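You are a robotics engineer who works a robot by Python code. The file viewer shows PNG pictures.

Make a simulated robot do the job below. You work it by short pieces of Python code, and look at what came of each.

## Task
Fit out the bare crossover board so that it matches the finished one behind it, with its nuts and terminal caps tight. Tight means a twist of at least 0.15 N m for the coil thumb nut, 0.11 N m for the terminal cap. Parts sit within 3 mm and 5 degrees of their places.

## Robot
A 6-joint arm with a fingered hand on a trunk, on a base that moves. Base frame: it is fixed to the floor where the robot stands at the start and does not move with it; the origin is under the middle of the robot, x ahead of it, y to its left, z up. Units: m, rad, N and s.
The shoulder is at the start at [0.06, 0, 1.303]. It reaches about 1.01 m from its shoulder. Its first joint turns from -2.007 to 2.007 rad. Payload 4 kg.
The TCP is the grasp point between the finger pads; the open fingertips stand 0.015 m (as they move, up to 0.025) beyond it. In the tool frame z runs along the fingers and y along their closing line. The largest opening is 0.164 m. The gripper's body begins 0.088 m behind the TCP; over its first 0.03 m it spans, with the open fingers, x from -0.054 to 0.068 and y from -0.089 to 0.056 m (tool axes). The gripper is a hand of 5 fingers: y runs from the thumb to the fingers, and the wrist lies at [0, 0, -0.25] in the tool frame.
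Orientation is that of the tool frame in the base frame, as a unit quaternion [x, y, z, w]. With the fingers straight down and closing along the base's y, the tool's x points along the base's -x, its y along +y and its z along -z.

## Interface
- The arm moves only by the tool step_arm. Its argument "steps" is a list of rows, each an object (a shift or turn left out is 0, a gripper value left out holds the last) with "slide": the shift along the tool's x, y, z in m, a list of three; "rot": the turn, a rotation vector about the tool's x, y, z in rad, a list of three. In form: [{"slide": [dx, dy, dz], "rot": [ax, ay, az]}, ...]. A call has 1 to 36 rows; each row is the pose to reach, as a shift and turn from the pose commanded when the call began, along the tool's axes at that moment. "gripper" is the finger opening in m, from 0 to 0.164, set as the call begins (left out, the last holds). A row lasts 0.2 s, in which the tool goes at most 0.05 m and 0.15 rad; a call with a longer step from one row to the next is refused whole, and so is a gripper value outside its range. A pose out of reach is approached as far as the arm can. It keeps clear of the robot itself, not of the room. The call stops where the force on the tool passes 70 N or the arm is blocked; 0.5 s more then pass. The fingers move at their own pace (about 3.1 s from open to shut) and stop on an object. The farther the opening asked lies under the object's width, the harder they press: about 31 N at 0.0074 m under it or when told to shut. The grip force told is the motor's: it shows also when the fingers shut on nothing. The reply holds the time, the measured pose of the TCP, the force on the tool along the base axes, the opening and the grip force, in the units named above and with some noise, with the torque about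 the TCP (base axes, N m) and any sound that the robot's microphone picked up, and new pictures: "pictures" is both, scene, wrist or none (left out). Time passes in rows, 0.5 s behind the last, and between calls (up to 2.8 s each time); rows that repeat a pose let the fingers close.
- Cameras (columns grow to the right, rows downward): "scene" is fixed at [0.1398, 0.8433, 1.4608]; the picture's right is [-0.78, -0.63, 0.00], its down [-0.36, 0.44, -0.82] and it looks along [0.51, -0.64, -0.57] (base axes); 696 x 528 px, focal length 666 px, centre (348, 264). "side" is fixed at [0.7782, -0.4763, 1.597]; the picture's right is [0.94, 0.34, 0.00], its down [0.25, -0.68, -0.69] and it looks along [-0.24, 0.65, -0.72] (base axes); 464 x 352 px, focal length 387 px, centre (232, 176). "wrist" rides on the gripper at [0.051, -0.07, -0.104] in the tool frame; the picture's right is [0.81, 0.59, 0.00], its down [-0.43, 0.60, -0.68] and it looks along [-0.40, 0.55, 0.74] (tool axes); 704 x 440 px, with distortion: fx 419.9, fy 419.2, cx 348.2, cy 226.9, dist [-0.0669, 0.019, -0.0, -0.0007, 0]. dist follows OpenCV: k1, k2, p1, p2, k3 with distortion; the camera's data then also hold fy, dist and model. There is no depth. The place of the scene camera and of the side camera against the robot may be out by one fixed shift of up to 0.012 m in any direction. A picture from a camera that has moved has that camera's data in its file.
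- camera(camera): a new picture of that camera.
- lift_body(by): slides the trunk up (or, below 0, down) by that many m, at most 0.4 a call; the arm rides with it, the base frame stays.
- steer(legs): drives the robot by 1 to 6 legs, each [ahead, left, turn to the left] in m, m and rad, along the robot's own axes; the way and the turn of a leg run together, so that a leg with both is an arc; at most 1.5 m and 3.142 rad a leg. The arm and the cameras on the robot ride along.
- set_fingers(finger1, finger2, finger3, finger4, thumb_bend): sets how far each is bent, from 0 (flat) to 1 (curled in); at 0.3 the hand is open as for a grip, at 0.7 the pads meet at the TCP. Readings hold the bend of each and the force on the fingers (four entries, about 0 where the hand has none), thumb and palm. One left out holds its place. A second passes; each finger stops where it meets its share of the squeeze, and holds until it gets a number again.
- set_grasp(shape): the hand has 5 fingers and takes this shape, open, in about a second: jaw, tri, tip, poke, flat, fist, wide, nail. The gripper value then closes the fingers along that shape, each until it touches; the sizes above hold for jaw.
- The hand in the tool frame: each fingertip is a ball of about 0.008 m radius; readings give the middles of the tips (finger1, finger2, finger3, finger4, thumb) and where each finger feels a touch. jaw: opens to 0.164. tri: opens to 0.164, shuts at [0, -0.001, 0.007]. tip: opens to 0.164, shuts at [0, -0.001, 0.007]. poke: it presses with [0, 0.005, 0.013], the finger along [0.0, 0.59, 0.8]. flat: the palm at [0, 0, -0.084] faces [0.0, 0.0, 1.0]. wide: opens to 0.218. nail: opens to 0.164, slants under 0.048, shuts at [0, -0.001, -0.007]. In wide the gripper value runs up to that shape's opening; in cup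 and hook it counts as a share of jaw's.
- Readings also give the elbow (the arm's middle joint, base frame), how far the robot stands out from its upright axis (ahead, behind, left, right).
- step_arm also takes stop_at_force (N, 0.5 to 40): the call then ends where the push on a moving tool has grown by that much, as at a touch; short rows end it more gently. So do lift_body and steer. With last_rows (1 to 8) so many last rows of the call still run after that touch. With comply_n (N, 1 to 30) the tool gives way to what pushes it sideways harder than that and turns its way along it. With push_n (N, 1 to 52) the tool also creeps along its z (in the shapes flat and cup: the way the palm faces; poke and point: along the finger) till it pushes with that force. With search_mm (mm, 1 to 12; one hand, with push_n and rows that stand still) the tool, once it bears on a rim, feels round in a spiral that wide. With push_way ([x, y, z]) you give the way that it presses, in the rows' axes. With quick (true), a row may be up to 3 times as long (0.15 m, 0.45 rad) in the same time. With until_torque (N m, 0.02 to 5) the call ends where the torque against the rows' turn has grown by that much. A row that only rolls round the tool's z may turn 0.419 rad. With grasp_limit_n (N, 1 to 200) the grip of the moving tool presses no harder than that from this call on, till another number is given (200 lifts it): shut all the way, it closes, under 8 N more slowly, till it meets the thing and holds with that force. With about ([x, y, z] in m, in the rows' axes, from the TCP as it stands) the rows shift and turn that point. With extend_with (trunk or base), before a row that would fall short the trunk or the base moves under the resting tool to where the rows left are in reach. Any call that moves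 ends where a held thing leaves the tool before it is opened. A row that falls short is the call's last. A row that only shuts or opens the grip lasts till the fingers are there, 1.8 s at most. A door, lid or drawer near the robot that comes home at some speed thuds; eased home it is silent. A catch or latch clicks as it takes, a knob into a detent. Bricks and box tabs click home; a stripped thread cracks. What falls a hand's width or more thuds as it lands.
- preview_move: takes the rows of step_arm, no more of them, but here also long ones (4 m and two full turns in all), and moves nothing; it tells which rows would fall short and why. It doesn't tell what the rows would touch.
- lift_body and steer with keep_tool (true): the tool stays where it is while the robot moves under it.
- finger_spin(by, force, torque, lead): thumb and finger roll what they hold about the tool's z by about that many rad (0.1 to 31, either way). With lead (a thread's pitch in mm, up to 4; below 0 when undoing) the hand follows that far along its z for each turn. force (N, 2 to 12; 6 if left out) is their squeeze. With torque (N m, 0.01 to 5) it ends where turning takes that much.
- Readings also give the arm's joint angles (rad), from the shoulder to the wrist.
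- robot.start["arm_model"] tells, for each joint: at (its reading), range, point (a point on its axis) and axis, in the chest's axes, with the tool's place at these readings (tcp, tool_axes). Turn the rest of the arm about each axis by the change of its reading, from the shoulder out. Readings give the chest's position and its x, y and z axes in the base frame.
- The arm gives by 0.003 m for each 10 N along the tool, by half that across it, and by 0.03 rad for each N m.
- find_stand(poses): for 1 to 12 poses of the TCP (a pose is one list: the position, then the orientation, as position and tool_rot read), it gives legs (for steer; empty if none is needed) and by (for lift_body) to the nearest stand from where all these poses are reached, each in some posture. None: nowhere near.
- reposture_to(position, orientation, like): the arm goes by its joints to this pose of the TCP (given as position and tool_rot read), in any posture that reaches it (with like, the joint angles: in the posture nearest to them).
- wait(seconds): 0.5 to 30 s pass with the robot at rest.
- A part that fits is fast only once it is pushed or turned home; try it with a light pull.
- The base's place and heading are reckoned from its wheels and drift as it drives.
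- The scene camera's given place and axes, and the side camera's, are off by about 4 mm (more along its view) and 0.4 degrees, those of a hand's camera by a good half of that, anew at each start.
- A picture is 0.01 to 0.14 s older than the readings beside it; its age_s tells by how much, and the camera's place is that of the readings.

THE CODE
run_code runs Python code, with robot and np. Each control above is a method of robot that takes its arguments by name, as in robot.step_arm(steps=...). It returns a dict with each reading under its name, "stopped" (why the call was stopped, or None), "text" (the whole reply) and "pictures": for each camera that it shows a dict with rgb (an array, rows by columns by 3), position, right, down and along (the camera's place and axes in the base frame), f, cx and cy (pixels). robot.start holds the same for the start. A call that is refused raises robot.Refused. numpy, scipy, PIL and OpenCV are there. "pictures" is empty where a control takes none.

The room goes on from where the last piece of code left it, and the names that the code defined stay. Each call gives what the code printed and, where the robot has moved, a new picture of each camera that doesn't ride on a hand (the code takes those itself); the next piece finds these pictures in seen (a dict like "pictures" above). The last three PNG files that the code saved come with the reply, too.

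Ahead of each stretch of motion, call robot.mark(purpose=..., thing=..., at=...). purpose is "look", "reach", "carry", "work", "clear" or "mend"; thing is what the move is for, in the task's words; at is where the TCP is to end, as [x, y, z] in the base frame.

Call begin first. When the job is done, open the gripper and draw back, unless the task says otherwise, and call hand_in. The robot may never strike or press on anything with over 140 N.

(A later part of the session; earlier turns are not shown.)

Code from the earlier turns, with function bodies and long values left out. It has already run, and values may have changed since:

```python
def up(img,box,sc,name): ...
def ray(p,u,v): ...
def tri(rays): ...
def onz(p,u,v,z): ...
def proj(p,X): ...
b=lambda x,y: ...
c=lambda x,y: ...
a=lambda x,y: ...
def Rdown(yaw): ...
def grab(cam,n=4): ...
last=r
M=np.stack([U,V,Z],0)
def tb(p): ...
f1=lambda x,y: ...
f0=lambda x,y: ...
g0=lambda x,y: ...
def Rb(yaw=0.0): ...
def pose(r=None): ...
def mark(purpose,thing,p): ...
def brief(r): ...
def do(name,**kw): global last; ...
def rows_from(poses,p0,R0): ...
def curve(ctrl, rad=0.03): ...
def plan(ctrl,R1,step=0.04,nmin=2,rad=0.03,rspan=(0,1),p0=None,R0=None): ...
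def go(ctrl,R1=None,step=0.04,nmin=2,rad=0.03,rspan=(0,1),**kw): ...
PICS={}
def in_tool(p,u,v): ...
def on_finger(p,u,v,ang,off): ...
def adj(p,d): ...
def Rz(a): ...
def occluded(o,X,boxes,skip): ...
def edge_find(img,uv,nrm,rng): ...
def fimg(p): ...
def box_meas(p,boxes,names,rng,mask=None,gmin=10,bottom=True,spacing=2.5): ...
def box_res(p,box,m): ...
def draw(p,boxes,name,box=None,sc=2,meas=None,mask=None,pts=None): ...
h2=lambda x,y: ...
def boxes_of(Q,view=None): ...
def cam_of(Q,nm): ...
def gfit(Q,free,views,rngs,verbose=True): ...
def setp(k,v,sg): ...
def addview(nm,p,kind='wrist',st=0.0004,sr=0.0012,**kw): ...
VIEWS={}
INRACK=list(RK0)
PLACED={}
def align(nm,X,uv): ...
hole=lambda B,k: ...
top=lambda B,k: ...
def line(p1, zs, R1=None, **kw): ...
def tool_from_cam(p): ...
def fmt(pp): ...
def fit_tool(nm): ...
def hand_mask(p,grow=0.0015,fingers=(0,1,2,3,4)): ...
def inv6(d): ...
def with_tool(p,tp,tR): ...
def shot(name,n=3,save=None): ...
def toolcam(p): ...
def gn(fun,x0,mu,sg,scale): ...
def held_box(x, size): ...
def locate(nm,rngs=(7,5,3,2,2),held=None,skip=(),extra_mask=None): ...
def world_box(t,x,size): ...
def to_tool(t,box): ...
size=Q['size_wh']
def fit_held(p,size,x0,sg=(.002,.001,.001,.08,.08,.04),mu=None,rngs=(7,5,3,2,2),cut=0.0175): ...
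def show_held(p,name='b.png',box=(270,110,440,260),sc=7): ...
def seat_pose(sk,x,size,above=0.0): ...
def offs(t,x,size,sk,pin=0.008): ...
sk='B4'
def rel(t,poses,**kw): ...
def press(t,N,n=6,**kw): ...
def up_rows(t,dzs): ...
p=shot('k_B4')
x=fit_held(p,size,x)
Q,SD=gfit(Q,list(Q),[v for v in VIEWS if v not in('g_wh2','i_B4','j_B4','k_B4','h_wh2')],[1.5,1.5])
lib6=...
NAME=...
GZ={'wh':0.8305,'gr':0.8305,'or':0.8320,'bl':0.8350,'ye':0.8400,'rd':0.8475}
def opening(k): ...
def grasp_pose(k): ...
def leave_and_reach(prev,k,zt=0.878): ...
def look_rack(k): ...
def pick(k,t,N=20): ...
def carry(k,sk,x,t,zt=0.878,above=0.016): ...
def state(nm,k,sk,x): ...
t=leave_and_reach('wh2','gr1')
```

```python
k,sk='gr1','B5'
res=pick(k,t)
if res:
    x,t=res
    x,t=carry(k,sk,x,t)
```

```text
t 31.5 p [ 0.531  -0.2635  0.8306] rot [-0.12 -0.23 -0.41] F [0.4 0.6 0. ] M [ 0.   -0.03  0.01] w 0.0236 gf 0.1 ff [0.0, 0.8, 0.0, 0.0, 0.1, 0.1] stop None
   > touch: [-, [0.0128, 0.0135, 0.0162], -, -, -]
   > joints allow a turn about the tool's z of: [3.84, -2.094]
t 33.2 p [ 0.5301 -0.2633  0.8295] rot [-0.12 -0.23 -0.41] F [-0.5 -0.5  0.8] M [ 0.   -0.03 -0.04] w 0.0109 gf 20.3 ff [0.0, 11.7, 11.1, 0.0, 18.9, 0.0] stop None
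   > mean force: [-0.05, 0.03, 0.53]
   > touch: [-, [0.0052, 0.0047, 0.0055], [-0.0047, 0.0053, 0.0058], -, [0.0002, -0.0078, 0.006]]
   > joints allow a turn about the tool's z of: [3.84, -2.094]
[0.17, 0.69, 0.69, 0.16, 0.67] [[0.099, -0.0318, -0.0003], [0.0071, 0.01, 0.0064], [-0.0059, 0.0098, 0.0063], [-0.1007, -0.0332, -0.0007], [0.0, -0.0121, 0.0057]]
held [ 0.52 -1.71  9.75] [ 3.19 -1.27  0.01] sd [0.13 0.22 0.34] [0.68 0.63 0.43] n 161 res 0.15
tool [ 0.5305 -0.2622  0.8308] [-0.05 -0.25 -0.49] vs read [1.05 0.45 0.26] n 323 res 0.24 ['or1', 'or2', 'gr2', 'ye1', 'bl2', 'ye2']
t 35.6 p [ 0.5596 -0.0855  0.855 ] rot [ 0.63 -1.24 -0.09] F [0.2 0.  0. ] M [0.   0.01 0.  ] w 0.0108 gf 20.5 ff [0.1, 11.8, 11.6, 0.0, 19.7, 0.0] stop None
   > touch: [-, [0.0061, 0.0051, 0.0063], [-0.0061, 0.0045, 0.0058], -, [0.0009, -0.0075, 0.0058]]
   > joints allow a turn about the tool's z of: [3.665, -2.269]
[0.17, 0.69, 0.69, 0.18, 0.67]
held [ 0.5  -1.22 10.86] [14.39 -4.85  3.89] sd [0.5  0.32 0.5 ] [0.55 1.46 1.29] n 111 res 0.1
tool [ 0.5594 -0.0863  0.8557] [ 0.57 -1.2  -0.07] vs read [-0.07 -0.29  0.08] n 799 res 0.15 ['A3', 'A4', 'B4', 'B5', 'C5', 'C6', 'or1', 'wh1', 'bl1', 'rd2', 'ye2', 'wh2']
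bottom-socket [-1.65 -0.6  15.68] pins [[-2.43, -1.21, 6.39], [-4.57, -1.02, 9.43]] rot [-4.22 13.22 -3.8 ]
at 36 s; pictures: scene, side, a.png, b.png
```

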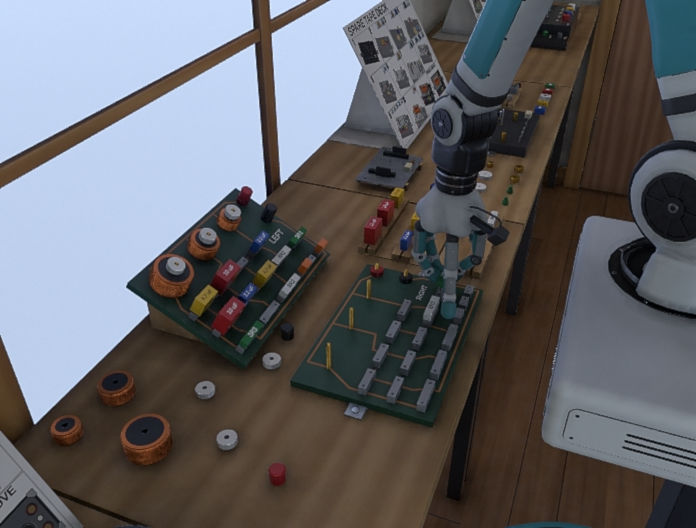

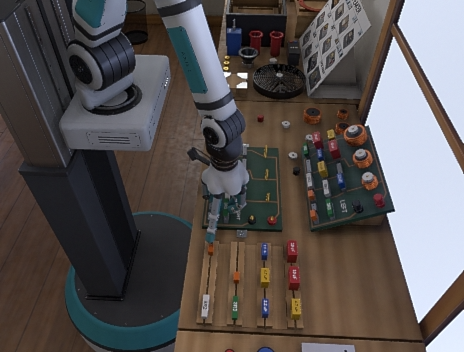

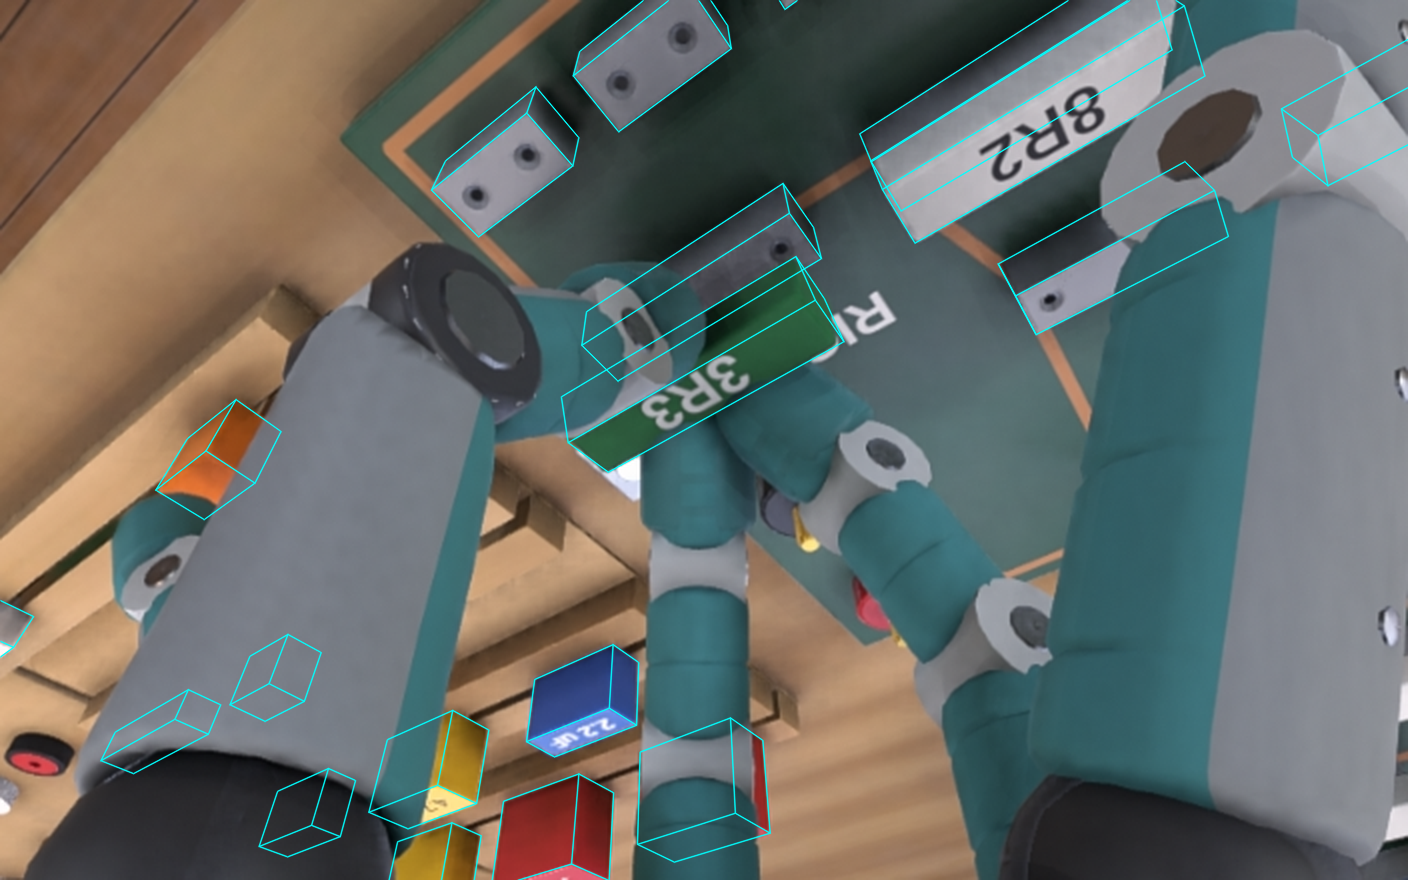

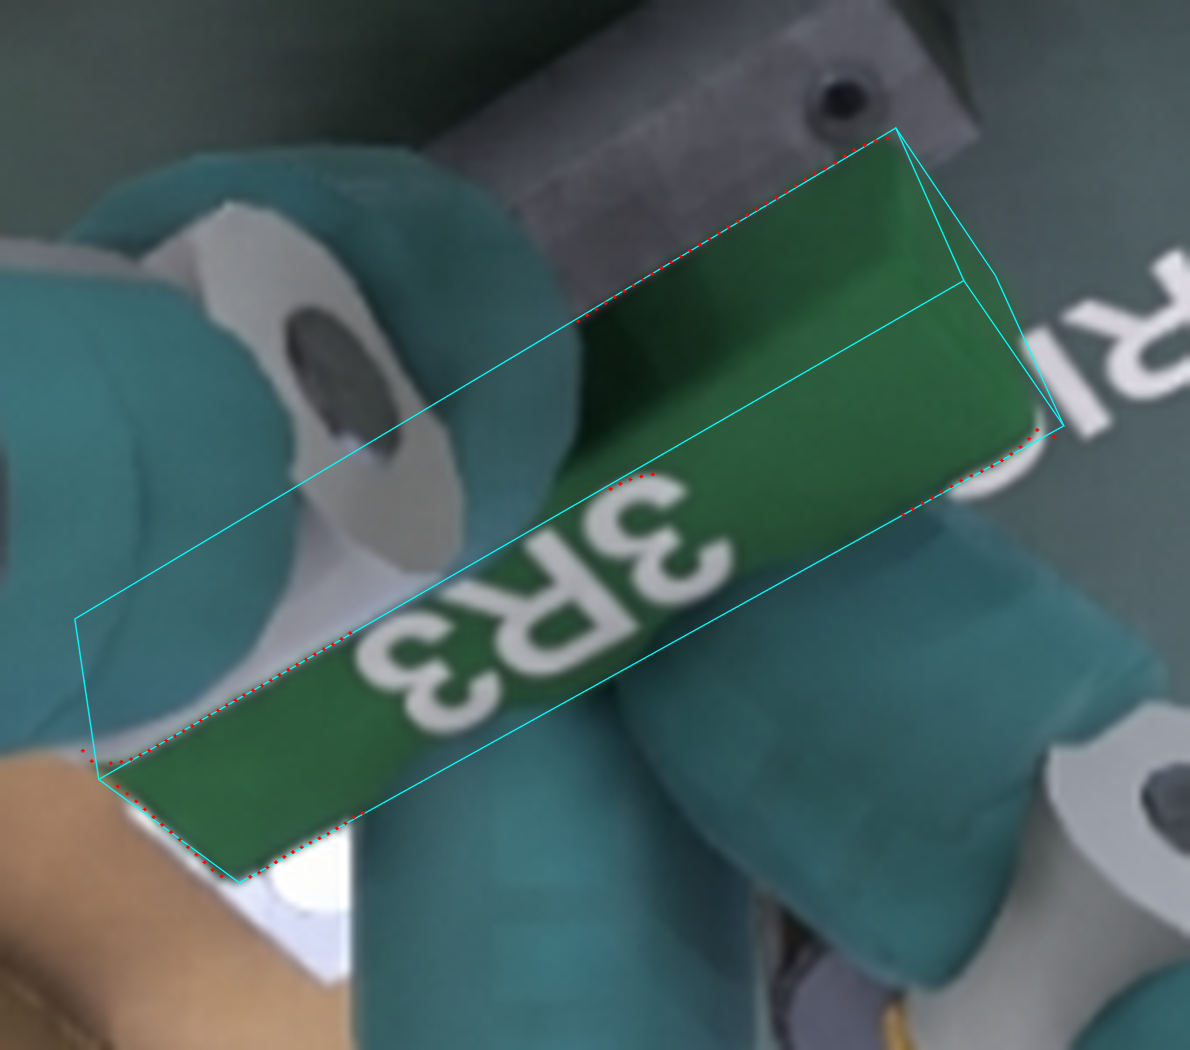

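```python
lib5=r'''
def fit_held(p,size,x0,sg=(.002,.001,.0007,.06,.05,.03),mu=None,rngs=(5,3,2,2)):
    pc=toolcam(p);mask=hand_mask(pc,grow=0.0022,fingers=(0,4));x=np.array(x0,float);mu=x.copy() if mu is None else np.array(mu,float)
    for rng in rngs:
        bx=held_box(x,size);m=box_meas(pc,{'h':bx},['h'],rng,mask,gmin=2,spacing=1.5)['h']
        X=bx[0]+(m[0]*bx[2])@bx[1].T
        tips=np.array(p['read']['fingertips'])[[1,2,4]]
        ok=np.min(np.linalg.norm(X[:,None,:]-(tips+[0,0,-0.002])[None],axis=2),axis=1)>0.0105
        ok&=~((m[0][:,0]<-0.99)&(m[0][:,2]>0.99)&(X[:,0]<0.006))
        m=tuple(a_[ok] for a_ in m)
        x,sd,res=gn(lambda y:box_res(pc,held_box(y,size),m)*1.5,x,mu,np.array(sg),0.4*rng)
    print('held',np.round(x[:3]*1000,2),np.round(np.degrees(x[3:]),2),'sd',np.round(sd[:3]*1000,2),np.round(np.degrees(sd[3:]),2),'n',len(res),'res',round(np.median(np.abs(res))/1.5,2))
    p['held']=(x,size,m);return x
def show_held(p,name='b.png',box=(270,110,440,260),sc=7):
    x,size,m=p['held'];draw(toolcam(p),{'h':held_box(x,size)},name,box=box,sc=sc,meas={'h':m})
'''
open('lib5.py','w').write(lib5);exec(lib5)
size=Q['size_gr']
x0=np.array([0.0005,-0.002,0.0098,0,0,0])
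xg=fit_held(PICS['g_gr1'],size,x0);show_held(PICS['g_gr1'],'a.png')
x=fit_held(PICS['s_B5'],size,xg);show_held(PICS['s_B5'],'b.png');offs(t,x,size,sk)
```

```text
held [ 0.59 -1.85  9.55] [ 0.75 -0.86 -0.08] sd [0.13 0.21 0.32] [0.92 0.59 0.38] n 146 res 0.11
held [ 0.83 -1.69 10.27] [ 1.92 -4.51  2.65] sd [0.13 0.18 0.29] [0.79 0.68 0.47] n 141 res 0.16
bottom-socket [-0.99 -0.29 16.12] pins [[-0.25, -0.9, 6.86], [-1.95, -0.77, 9.42]] rot [-3.91  0.73 -2.62]
at 36 s; pictures: a.png, b.png
```

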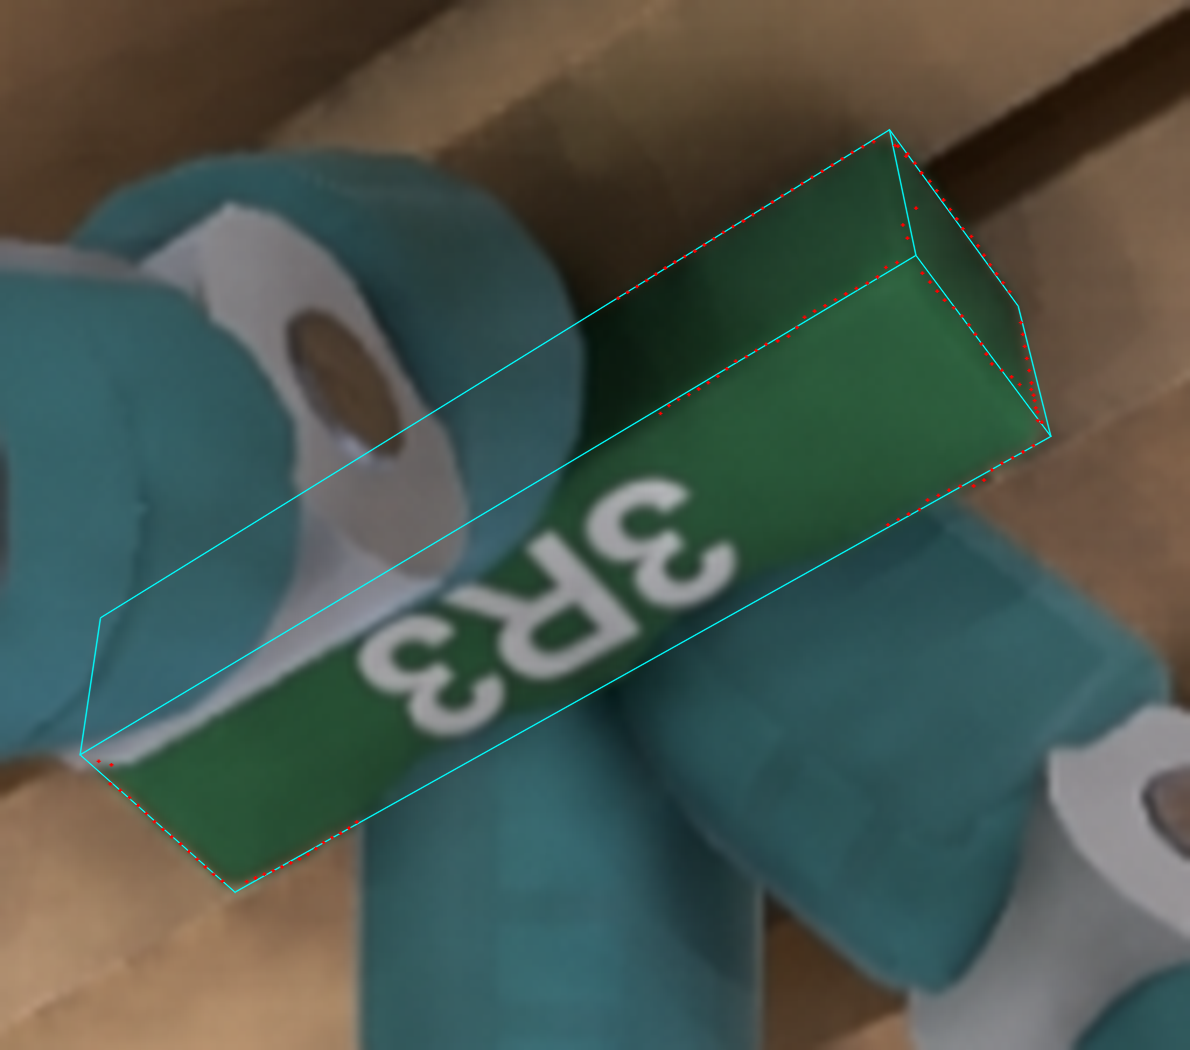

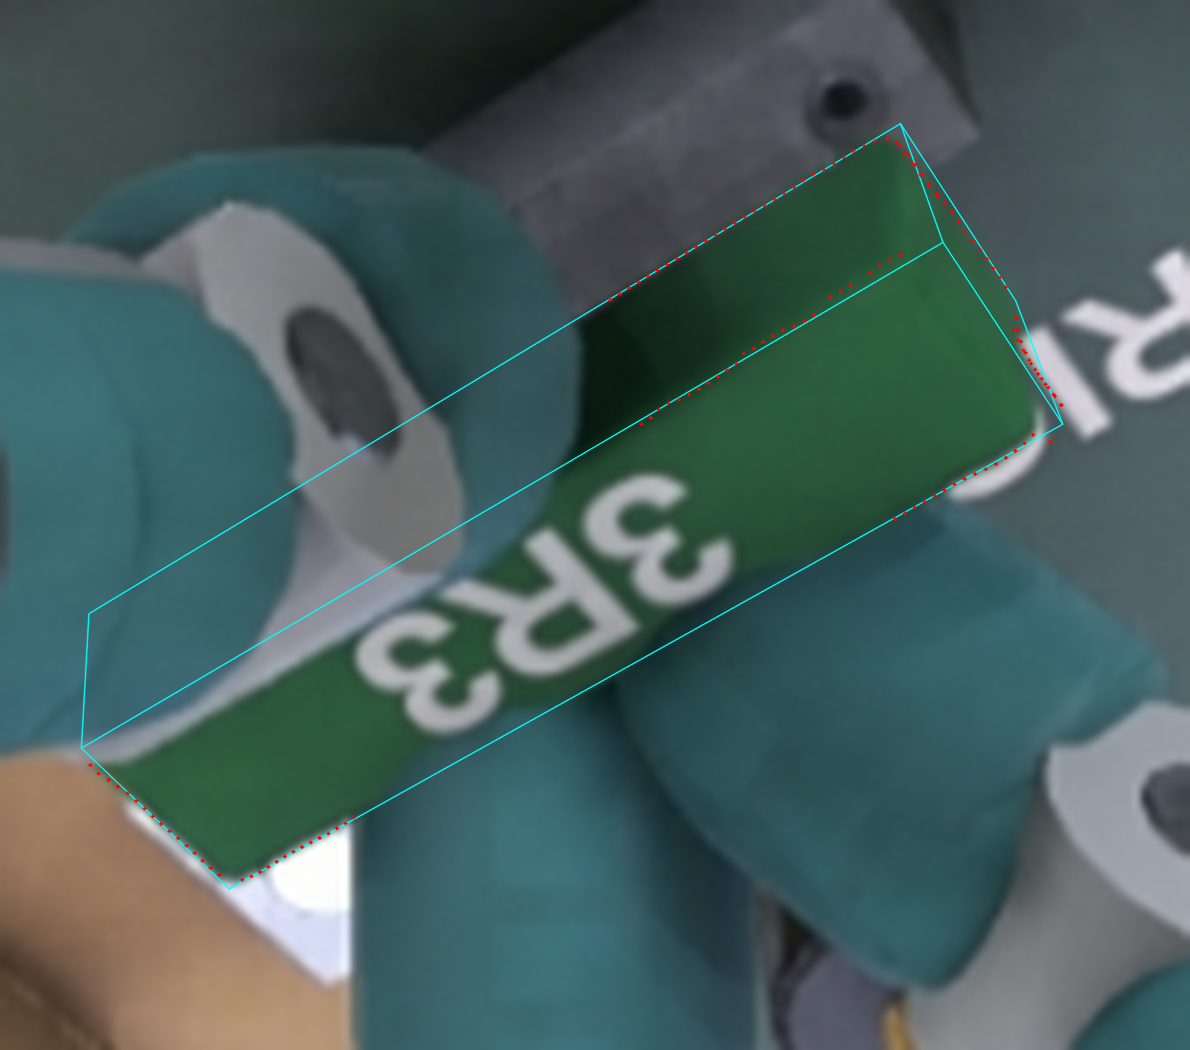

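```python
lib5=lib5.replace("sg=(.002,.001,.0007,.06,.05,.03)","sg=(.0015,.001,.0005,.05,.008,.008)");open('lib5.py','w').write(lib5);exec(lib5)
lib7=r'''
def insert(k,sk,x,t,N=14):
    size=Q['size_'+k[:2]];ps,Rs=seat_pose(sk,x,size);h0=t[0][2]-ps[2]
    mark('work',NAME[k[:2]],ps)
    dzs=[h0-0.002]+[d for d in(0.0115,0.009,0.007,0.005,0.003,0.001,-0.001) if d<h0-0.003]
    r=rel(t,[(ps+[0,0,dz],Rs) for dz in dzs],stop_at_force=4)
    x,t,o=state('i',k,sk,x)
    if o[2]>0.0078: print('NOT ENTERED');show_held(PICS['i']);return x,t,False
    r=press(t,N,6);heard='heard' in r['text']
    x,t,o=state('j',k,sk,x);show_held(PICS['j'])
    if not heard or o[2]>0.0016: print('NOT HOME');return x,t,False
    F=(M@np.array(r['ft_force']))[2];d=0.0004*(F+2.5)+0.0012
    r=do('step_arm',steps=up_rows(t,[d*0.55,d,d,d]))
    x,t,o=state('k',k,sk,x)
    ok=o[2]<0.0017
    if ok: PLACED[k]=sk
    return x,t,ok
'''
open('lib7.py','w').write(lib7);exec(lib7)
xg=fit_held(PICS['g_gr1'],size,x0);x=fit_held(PICS['s_B5'],size,xg);offs(t,x,size,sk)
x=xg+np.array([0,-0.0002,0,0,0,0]);offs(t,x,size,sk)
x,t,ok=insert(k,sk,x,t);print(ok)
```

```text
held [ 0.61 -1.93  9.42] [ 0.69 -0.42 -0.3 ] sd [0.11 0.17 0.24] [0.9  0.33 0.24] n 145 res 0.12
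held [ 0.49 -1.94  9.77] [ 0.38 -0.4  -0.1 ] sd [0.11 0.15 0.23] [0.76 0.32 0.22] n 142 res 0.13
bottom-socket [-1.09 -0.26 16.6 ] pins [[-1.03, -0.24, 8.65], [-0.92, -0.24, 8.54]] rot [ 0.16 -0.82  0.16]
bottom-socket [-1.31 -0.15 16.95] pins [[-1.36, -0.13, 9.0], [-1.12, -0.13, 8.9]] rot [ 0.14 -0.52  0.37]
t 37.4 p [ 0.5601 -0.0858  0.8443] rot [ 0.72 -1.18 -0.09] F [-0.3  0.9 -1.9] M [0.01 0.01 0.  ] w 0.0099 gf 20.1 ff [0.0, 11.9, 11.2, 0.1, 19.9, 0.0] stop stopped in row 6: the force on the tool changed by as much as was asked; the commanded pose now lies on the row's line, as far along as the tool got
   > touch: [-, [0.0064, 0.0047, 0.0051], [-0.006, 0.0051, 0.0061], -, [-0.0006, -0.0075, 0.0066]]
   > joints allow a turn about the tool's z of: [3.491, -2.443]
   > stopped in row 6: the force on the tool changed by as much as was asked; the commanded pose now lies on the row's line, as far along as the tool got
held [ 0.7  -2.52  9.88] [0.87 0.05 0.47] sd [0.14 0.19 0.27] [0.9  0.33 0.24] n 143 res 0.12
tool [ 0.5608 -0.0866  0.8453] [ 0.61 -1.27 -0.1 ] vs read [-0.54 -0.14  0.38] n 765 res 0.16 ['A3', 'A4', 'B4', 'B5', 'C4', 'C5', 'C6', 'or1', 'bl1', 'rd2', 'ye2', 'wh2']
bottom-socket [-0.27 -0.31  6.05] pins [[-0.07, -0.22, -1.73], [-0.35, -0.21, -2.17]] rot [ 0.66 -0.4  -0.42]
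t 39.1 p [ 0.5606 -0.086   0.8396] rot [ 0.01 -0.99  0.07] F [ 0.8  1.8 10.6] M [-0.29  0.11 -0.05] w 0.0105 gf 20.3 ff [0.0, 13.9, 13.3, 2.9, 23.2, 0.0] stop None
   > mean force: [-0.14, 0.09, 8.59]
   > touch: [-, [0.0061, 0.0031, 0.0056], [-0.0057, 0.0034, 0.0061], [-0.1, -0.0333, 0.0056], [-0.0003, -0.0079, 0.0053]]
   > joints allow a turn about the tool's z of: [3.665, -2.443]
   > heard: snap
held [ 0.75 -2.55  9.24] [ 1.95 -0.14  0.75] sd [0.14 0.17 0.27] [0.78 0.33 0.23] n 147 res 0.15
tool [ 0.5612 -0.0865  0.8391] [-0.12 -0.98 -0.  ] vs read [ 0.23  0.2  -0.48] n 751 res 0.18 ['A4', 'B4', 'B5', 'C4', 'C5', 'C6', 'or1', 'bl1', 'rd2', 'wh2']
bottom-socket [-0.1  -0.34  0.54] pins [[-0.04, -0.37, -7.55], [-0.44, -0.37, -7.38]] rot [-0.25  0.97 -0.62]
t 40.3 p [ 0.5594 -0.0862  0.8409] rot [ 0.54 -0.74 -0.  ] F [ 0.7  1.3 -6. ] M [-0.14  0.05  0.  ] w 0.0105 gf 19.9 ff [0.0, 11.8, 11.0, 1.4, 20.1, 0.0] stop None
   > mean force: [0.12, 1.05, -5.32]
   > touch: [-, [0.006, 0.0043, 0.0062], [-0.0063, 0.0046, 0.0064], [-0.0994, -0.0329, 0.0077], [-0.0011, -0.0084, 0.0059]]
   > joints allow a turn about the tool's z of: [3.491, -2.443]
held [ 0.9  -2.94  9.74] [ 0.6  -0.24  0.69] sd [0.14 0.17 0.27] [0.77 0.34 0.23] n 147 res 0.13
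tool [ 0.5611 -0.0864  0.8404] [ 0.3  -0.93 -0.05] vs read [ 0.82 -0.1  -0.02] n 721 res 0.15 ['A4', 'B4', 'B5', 'C4', 'C5', 'C6', 'or1', 'bl1', 'rd2', 'wh2']
bottom-socket [-0.49 -0.02  1.26] pins [[-0.24, -0.01, -6.72], [-0.64, -0.01, -6.76]] rot [ 0.07 -0.32 -0.6 ]
True
at 40 s; pictures: scene, side, b.png
```

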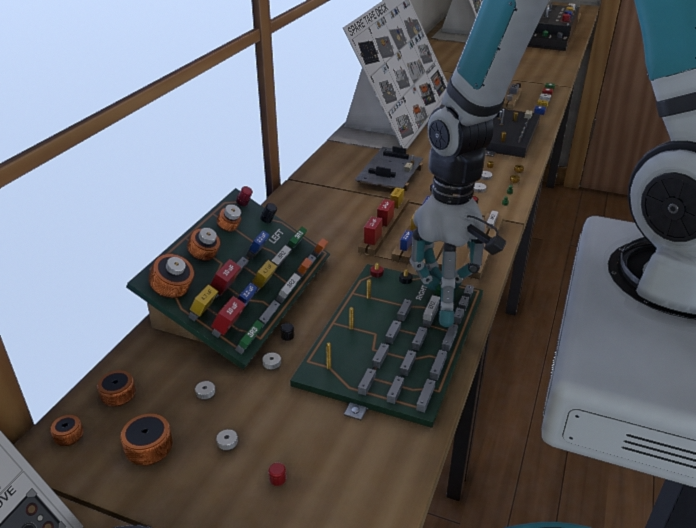

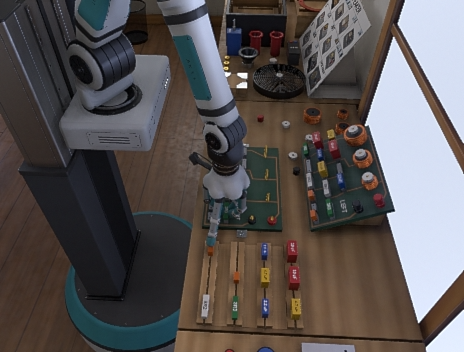

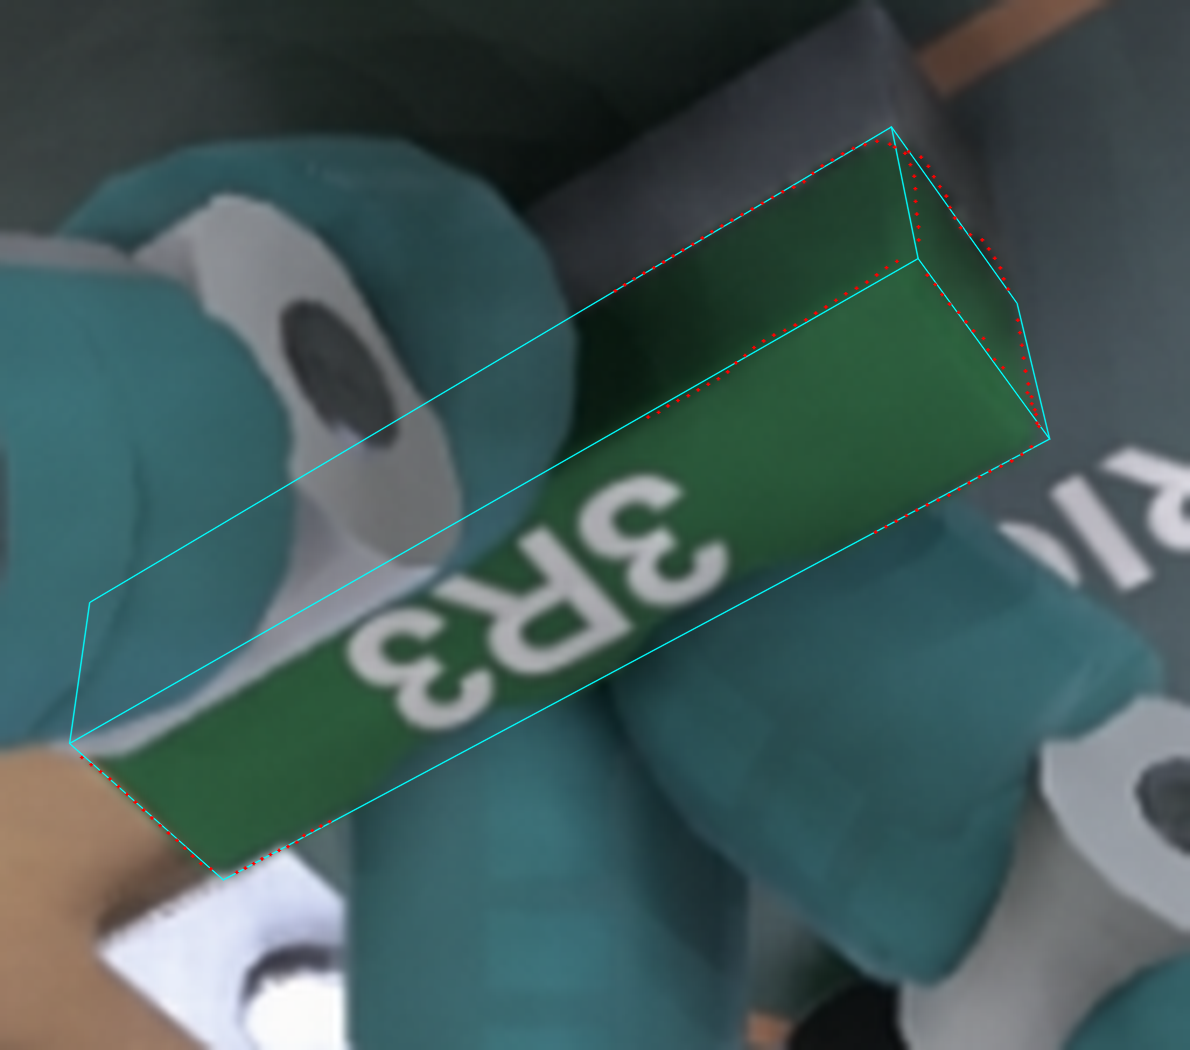

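```python
ps0=cam_of(Q,'s0');pw0=cam_of(Q,'w0');pw1=cam_of(Q,'w1');pd0=cam_of(Q,'d0')
e5=lambda x,y:(330+x/5-.5,170+y/5-.5)
print('green1',tri([ray(ps0,*e5(879,138)),ray(pw0,*h2(352,232)),ray(cam_of(Q,'over1'),*h2(36,372))]))
print('green2',onz(ps0,*e5(899,110),0.803),onz(ps0,*e5(877,165),0.803))
print('redwheel',tri([ray(ps0,*e5(714,143)),ray(pw0,*h2(339,326)),ray(cam_of(Q,'t_wh2'),*h2(57,692))]))
print('bluewheel',tri([ray(ps0,*e5(549,83)),ray(cam_of(Q,'h_gr1'),*h2(530,791))]))
for nm,(p1,p2,p3) in {'stud1':(b(219,778),f0(899,953),(984/2-.5,499/2-.5)),'stud2':(b(321,621),f0(656,838),f1(72,985)),'stud3':(b(400,495),f0(414,732),h2(823,275)),'red':(b(435,424),f0(175,610),h2(721,158)),'blk':(b(567,451),f0(309,510),h2(822,88))}.items():
    print(nm,tri([ray(ps0,*p1),ray(pw0,*p2),ray(pw1,*p3)]))
```

```text
green1 (array([ 0.5207, -0.434 ,  0.8152]), [0.00040877212593374657, 0.0002228941117668489, 0.00054814866188207])
green2 [ 0.5204 -0.483   0.803 ] [ 0.5203 -0.4341  0.803 ]
redwheel (array([ 0.5825, -0.4197,  0.8078]), [0.0005148121371979494, 1.4295549997334376e-05, 0.0005227870724900943])
bluewheel (array([ 0.6532, -0.4264,  0.8176]), [0.00014457644698026706, 0.00014457644698020314])
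stud1 (array([0.6593, 0.1335, 0.8551]), [0.001163479844390482, 0.0015055964401571248, 0.0012637690004982066])
stud2 (array([0.6611, 0.0454, 0.8496]), [0.0008794614260407231, 0.0009163808803325881, 4.6652340971499204e-05])
stud3 (array([ 0.6629, -0.0347,  0.8457]), [0.0007064821499684162, 0.000465413849956168, 0.0005570858577447247])
red (array([ 0.6726, -0.1   ,  0.8313]), [0.0008855018407833854, 0.00040852947208189477, 0.0010082115194956992])
blk (array([ 0.6227, -0.1006,  0.8318]), [0.0006181934748731632, 0.0005824661510723216, 0.0006709897830985344])
at 40 s; pictures: none, as the robot has not moved
```

```python
lib8=r'''
POSTS={'stud1':(0.6593,0.1335,0.0025,0.856),'stud2':(0.6611,0.0454,0.0025,0.850),'stud3':(0.6629,-0.0347,0.0025,0.846),'red':(0.6726,-0.1,0.0025,0.832),'blk':(0.6227,-0.1006,0.0025,0.832),'redb':(0.6726,-0.1,0.011,0.822),'blkb':(0.6227,-0.1006,0.011,0.822),'bluewheel':(0.6532,-0.4264,0.015,0.818),'pin':(0.5207,-0.434,0.005,0.817)}
def finger_pts(rad,outer=((0.1175,-0.010),(0.114,-0.007),(0.104,-0.0003),(0.094,0.0052))):
    out={}
    for i,an in enumerate(np.radians([-18,54,126,198,-90])):
        e=np.array([np.cos(an),np.sin(an),0]);zz=np.array([0,0,1.]);P=[]
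        for r_,z_ in (outer if i in(0,3) else [(r__,0.0065) for r__ in rad]):
            t=e*r_+zz*z_;k=np.clip((r_-0.021)/0.07,-0.3,1.4);a1=np.radians(37-42*k);a2=np.radians(33-42*k)
            dip=t+0.022*(e*np.sin(a1)-zz*np.cos(a1));pip=dip+0.032*(e*np.sin(a2)-zz*np.cos(a2))
            P+=[t+(dip-t)*s_ for s_ in np.linspace(0,1,6)]+[dip+(pip-dip)*s_ for s_ in np.linspace(0,1,6)]
        out[i]=np.array(P)
    return out
def clearance(tp,tR,B,rad,posts=None,**kw):
    res=[]
    for i,P in finger_pts(rad,**kw).items():
        X=tp+P@tR.T
        for k,(c_,R,hs) in B.items():
            res.append((np.linalg.norm(np.clip(np.abs((X-c_)@R)-hs,0,None),axis=1).min()-0.008,i,k))
        for k,(u,v,r_,zt) in (posts or POSTS).items():
            res.append((np.hypot(np.clip(np.hypot(X[:,0]-u,X[:,1]-v)-r_,0,None),np.clip(X[:,2]-zt,0,None)).min()-0.008,i,k))
    res.sort();return [(round(d*1000,1),'f%d'%(i+1),k) for d,i,k in res[:3]]
def check_order(order):
    rack=list(INRACK);pl=dict(PLACED)
    for k,sk in order:
        rack.remove(k);B=boxes_of(Q,{'rack':rack,'placed':pl});w=Q['size_'+k[:2]][0];rad=[(w+0.011)/1.809,(opening(k)+0.016)/2]
        pg,Rg=grasp_pose(k);c1=clearance(pg,Rg,B,rad)
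        ps=B[sk][0]+[0.0022,0,B[sk][2][2]+pg[2]-0.8152];B.pop(sk)
        print(k,sk,'pick',c1[:2],'place',clearance(ps,Rb(),B,rad));pl[k]=sk
'''
open('lib8.py','w').write(lib8);exec(lib8)
ORDER=[('gr2','C1'),('wh1','C3'),('or1','C4'),('or2','C6'),('bl1','A4'),('bl2','B2'),('ye1','A1'),('ye2','B3'),('rd1','A2'),('rd2','B1')]
check_order(ORDER)
```

```text
gr2 C1 pick [(np.float64(16.3), 'f1', 'or2'), (np.float64(18.2), 'f3', 'bl2')] place [(np.float64(10.2), 'f3', 'B1'), (np.float64(10.2), 'f2', 'B1'), (np.float64(15.7), 'f4', 'C2')]
wh1 C3 pick [(np.float64(12.9), 'f4', 'pin'), (np.float64(24.8), 'f1', 'or1')] place [(np.float64(4.4), 'f3', 'wh2'), (np.float64(10.2), 'f2', 'B3'), (np.float64(10.8), 'f3', 'B4')]
or1 C4 pick [(np.float64(3.7), 'f1', 'C6'), (np.float64(17.2), 'f1', 'C5')] place [(np.float64(5.0), 'f2', 'wh2'), (np.float64(5.3), 'f3', 'wh2'), (np.float64(9.7), 'f3', 'gr1')]
or2 C6 pick [(np.float64(15.0), 'f3', 'ye1'), (np.float64(15.1), 'f2', 'ye1')] place [(np.float64(5.0), 'f2', 'gr1'), (np.float64(5.3), 'f3', 'gr1'), (np.float64(10.3), 'f2', 'C5')]
bl1 A4 pick [(np.float64(-4.5), 'f1', 'blk'), (np.float64(-0.2), 'f1', 'blkb')] place [(np.float64(0.4), 'f4', 'gr1'), (np.float64(6.2), 'f5', 'wh2'), (np.float64(8.4), 'f1', 'B2')]
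bl2 B2 pick [(np.float64(9.7), 'f4', 'bluewheel'), (np.float64(11.7), 'f1', 'ye1')] place [(np.float64(0.4), 'f4', 'wh1'), (np.float64(4.9), 'f4', 'or1'), (np.float64(8.5), 'f4', 'C3')]
ye1 A1 pick [(np.float64(12.0), 'f3', 'rd2'), (np.float64(12.4), 'f2', 'rd2')] place [(np.float64(11.8), 'f4', 'bl2'), (np.float64(13.1), 'f4', 'B3'), (np.float64(15.1), 'f5', 'B1')]
ye2 B3 pick [(np.float64(7.7), 'f1', 'rd2'), (np.float64(15.8), 'f1', 'rd1')] place [(np.float64(3.1), 'f4', 'or1'), (np.float64(3.2), 'f1', 'gr2'), (np.float64(7.7), 'f5', 'wh1')]
rd1 A2 pick [(np.float64(7.7), 'f4', 'rd2'), (np.float64(8.4), 'f1', 'red')] place [(np.float64(4.2), 'f5', 'bl2'), (np.float64(9.9), 'f4', 'wh2'), (np.float64(10.8), 'f4', 'ye2')]
rd2 B1 pick [(np.float64(46.4), 'f1', 'redb'), (np.float64(47.9), 'f1', 'red')] place [(np.float64(0.5), 'f3', 'ye1'), (np.float64(0.5), 'f2', 'ye1'), (np.float64(8.5), 'f3', 'rd1')]
at 40 s; pictures: none, as the robot has not moved
```

```python
GZ.update(bl=0.838,ye=0.8425,rd=0.8495);GZ['or']=0.833
k,sk='gr2','C1'
t=leave_and_reach('gr1',k)
up(grab('scene',4)['rgb'],(380,230,510,340),8,'c.png')
```

```text
t 42.6 p [ 0.559  -0.0866  0.8411] rot [ 0.22 -0.69 -0.09] F [0.  0.7 0.1] M [0.01 0.02 0.01] w 0.0253 gf 0.0 ff [0.0, 0.0, 0.0, 0.1, 0.0, 0.0] stop None
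   > mean force: [0.07, 0.38, 0.11]
   > joints allow a turn about the tool's z of: [3.665, -2.443]
t 45.5 p [ 0.5923 -0.3303  0.8471] rot [ 0.55 -0.17 -0.09] F [0.5 0.9 0.3] M [ 0.03  0.01 -0.05] w 0.0252 gf 0.1 ff [0.1, 0.0, 0.0, 0.0, 0.1, 0.0] stop None
   > joints allow a turn about the tool's z of: [3.84, -2.094]
tool [ 0.5929 -0.3299  0.8487] [ 0.53 -0.11 -0.12] vs read [0.97 0.03 0.58] n 472 res 0.21 ['wh1', 'or2', 'gr2', 'ye1', 'bl2', 'rd2', 'ye2']
gr2 [ 0.5897 -0.3308 -0.0053] was [ 0.5897 -0.3303  0.0037] n 178 tips [0.0114, 0.0164, 0.0065] [-0.0003, -0.0205, 0.0062] [0.0, 0.64, 0.64, 0.0, 0.64]
at 46 s; pictures: scene, side, a.png, c.png
```

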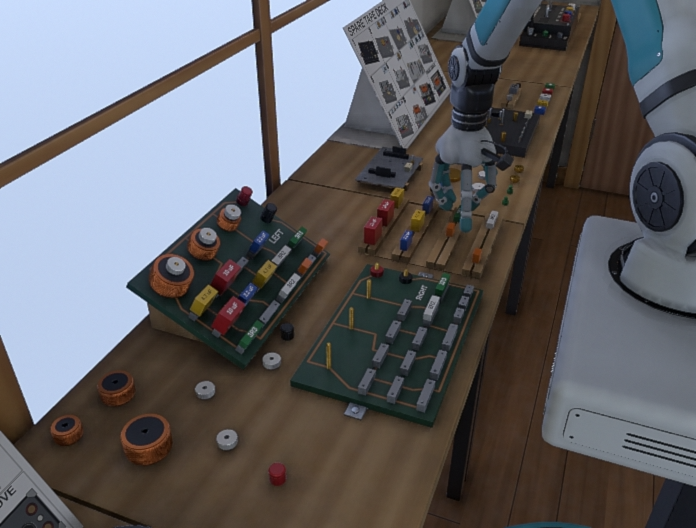

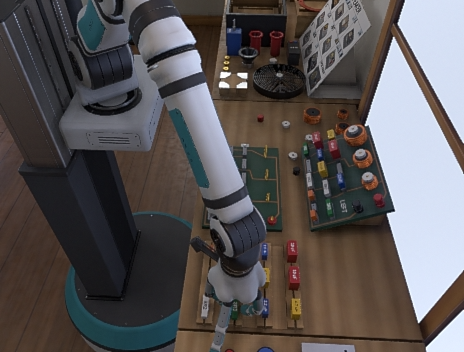

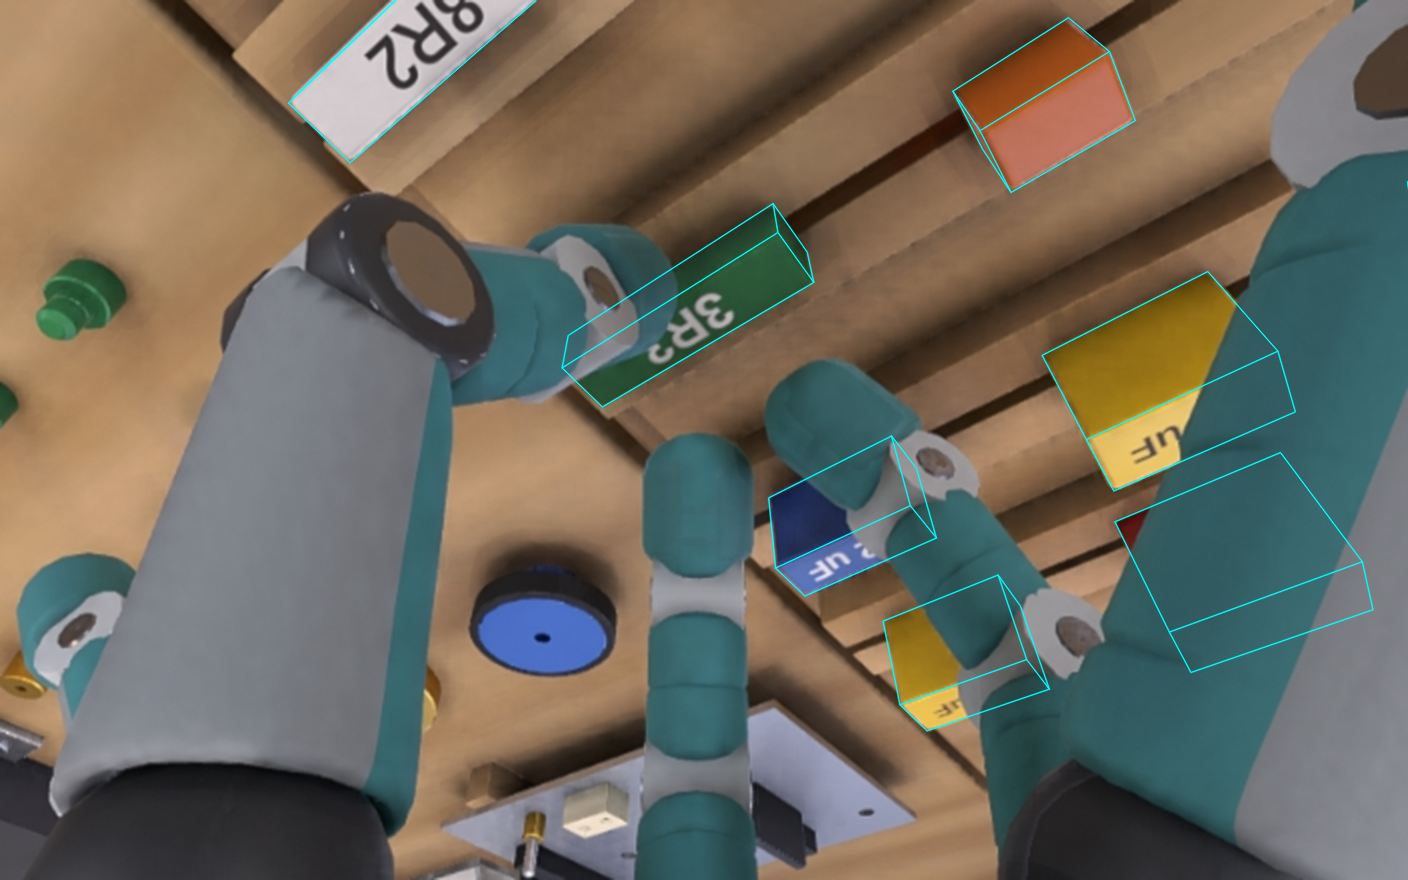

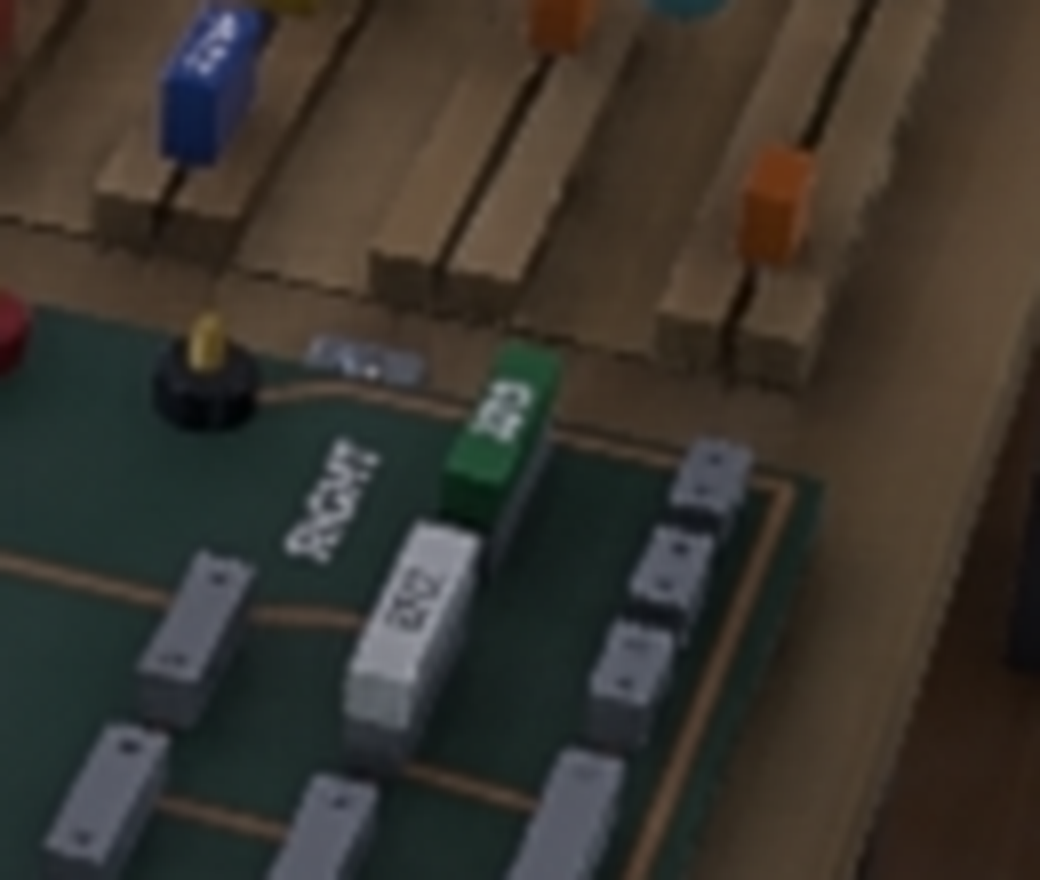

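```python
ps,Rs=seat_pose('C1',np.array([0,-0.002,0.0095,0,0,0]),Q['size_gr'])
pv=robot.preview_move(steps=rows_from([(ps+[0,0,0.04],Rs),(ps-[0,0,0.005],Rs)],*pose()));print(pv['text'])
res=pick(k,t,N=15)
if res:
    x,t=res;xg=x.copy()
    x,t=carry(k,sk,x,t)
```

```text
would fall short: row 1, 2 (row 1: joint 3 at its end (1 is at the shoulder); short by 0.157 m and 0.0 rad; the last pose is in reach with the trunk moved by 0.1 m; with extend_with the robot looks for a place from which the rows are in reach)
fingertips at the last pose, as now bent (base frame): [[0.384, 0.388, 0.844], [0.465, 0.308, 0.826], [0.473, 0.286, 0.827], [0.452, 0.174, 0.843], [0.434, 0.286, 0.827]]
t 47.2 p [ 0.591  -0.3318  0.8295] rot [ 0.11 -0.34 -0.09] F [-0.2  0.3  1.2] M [ 0.02 -0.01  0.01] w 0.0252 gf 0.1 ff [0.1, 0.0, 0.1, 0.1, 0.0, 0.1] stop None
   > joints allow a turn about the tool's z of: [3.84, -2.094]
t 48.8 p [ 0.5907 -0.3318  0.8294] rot [ 0.11 -0.34 -0.09] F [-0.  -0.4  0.6] M [ 0.   -0.03  0.03] w 0.0119 gf 14.7 ff [0.0, 8.1, 7.2, 0.1, 12.7, 0.0] stop None
   > mean force: [0.01, 0.16, 0.69]
   > touch: [-, [0.0061, 0.0047, 0.0057], [-0.0051, 0.0046, 0.0062], -, [0.0005, -0.0075, 0.0057]]
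   > joints allow a turn about the tool's z of: [3.84, -2.094]
[0.13, 0.68, 0.69, 0.13, 0.67] [[0.1045, -0.0344, -0.0057], [0.007, 0.0097, 0.0059], [-0.0068, 0.0093, 0.0065], [-0.1049, -0.0336, -0.0042], [-0.0001, -0.0133, 0.0063]]
held [-0.09 -2.51  9.4 ] [ 1.12 -0.69 -0.07] sd [0.11 0.21 0.32] [0.95 0.33 0.25] n 141 res 0.13
tool [ 0.5921 -0.3312  0.8302] [ 0.17 -0.28 -0.12] vs read [0.79 0.6  0.45] n 347 res 0.13 ['wh1', 'or2', 'ye1', 'bl2', 'ye2']
t 52.7 p [ 0.5454 -0.0204  0.8748] rot [-0.05 -0.32 -0.09] F [ 0.6  0.2 -0.8] M [ 0.03 -0.02 -0.03] w 0.0114 gf 14.7 ff [0.1, 7.9, 7.8, 0.0, 13.7, 0.0] stop None
   > touch: [-, [0.0062, 0.0041, 0.0059], [-0.006, 0.0054, 0.0057], -, [-0.0002, -0.0082, 0.0055]]
   > out of reach, approached as far as the arm can: row 14 (row 14: joint 3 at its end (1 is at the shoulder); short by 0.01 m and 0.0 rad)
   > joints allow a turn about the tool's z of: [3.316, -2.618]
[0.27, 0.69, 0.69, 0.17, 0.67]
held [-0.05 -2.35  9.84] [ 1.87 -0.57 -0.07] sd [0.08 0.15 0.22] [0.79 0.32 0.24] n 139 res 0.15
tool [ 0.5457 -0.0191  0.8749] [-0.05 -0.37 -0.06] vs read [ 0.52  0.61 -0.14] n 732 res 0.07 ['A3', 'A4', 'B2', 'B3', 'B4', 'C3', 'C4', 'C5', 'wh1', 'bl1', 'rd1', 'rd2', 'wh2', 'gr1']
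bottom-socket [  23.87 -161.91   35.7 ] pins [[23.61, -162.0, 27.51], [23.71, -162.0, 27.91]] rot [-0.62  1.5   0.15]
at 53 s; pictures: scene, side, a.png, b.png
```

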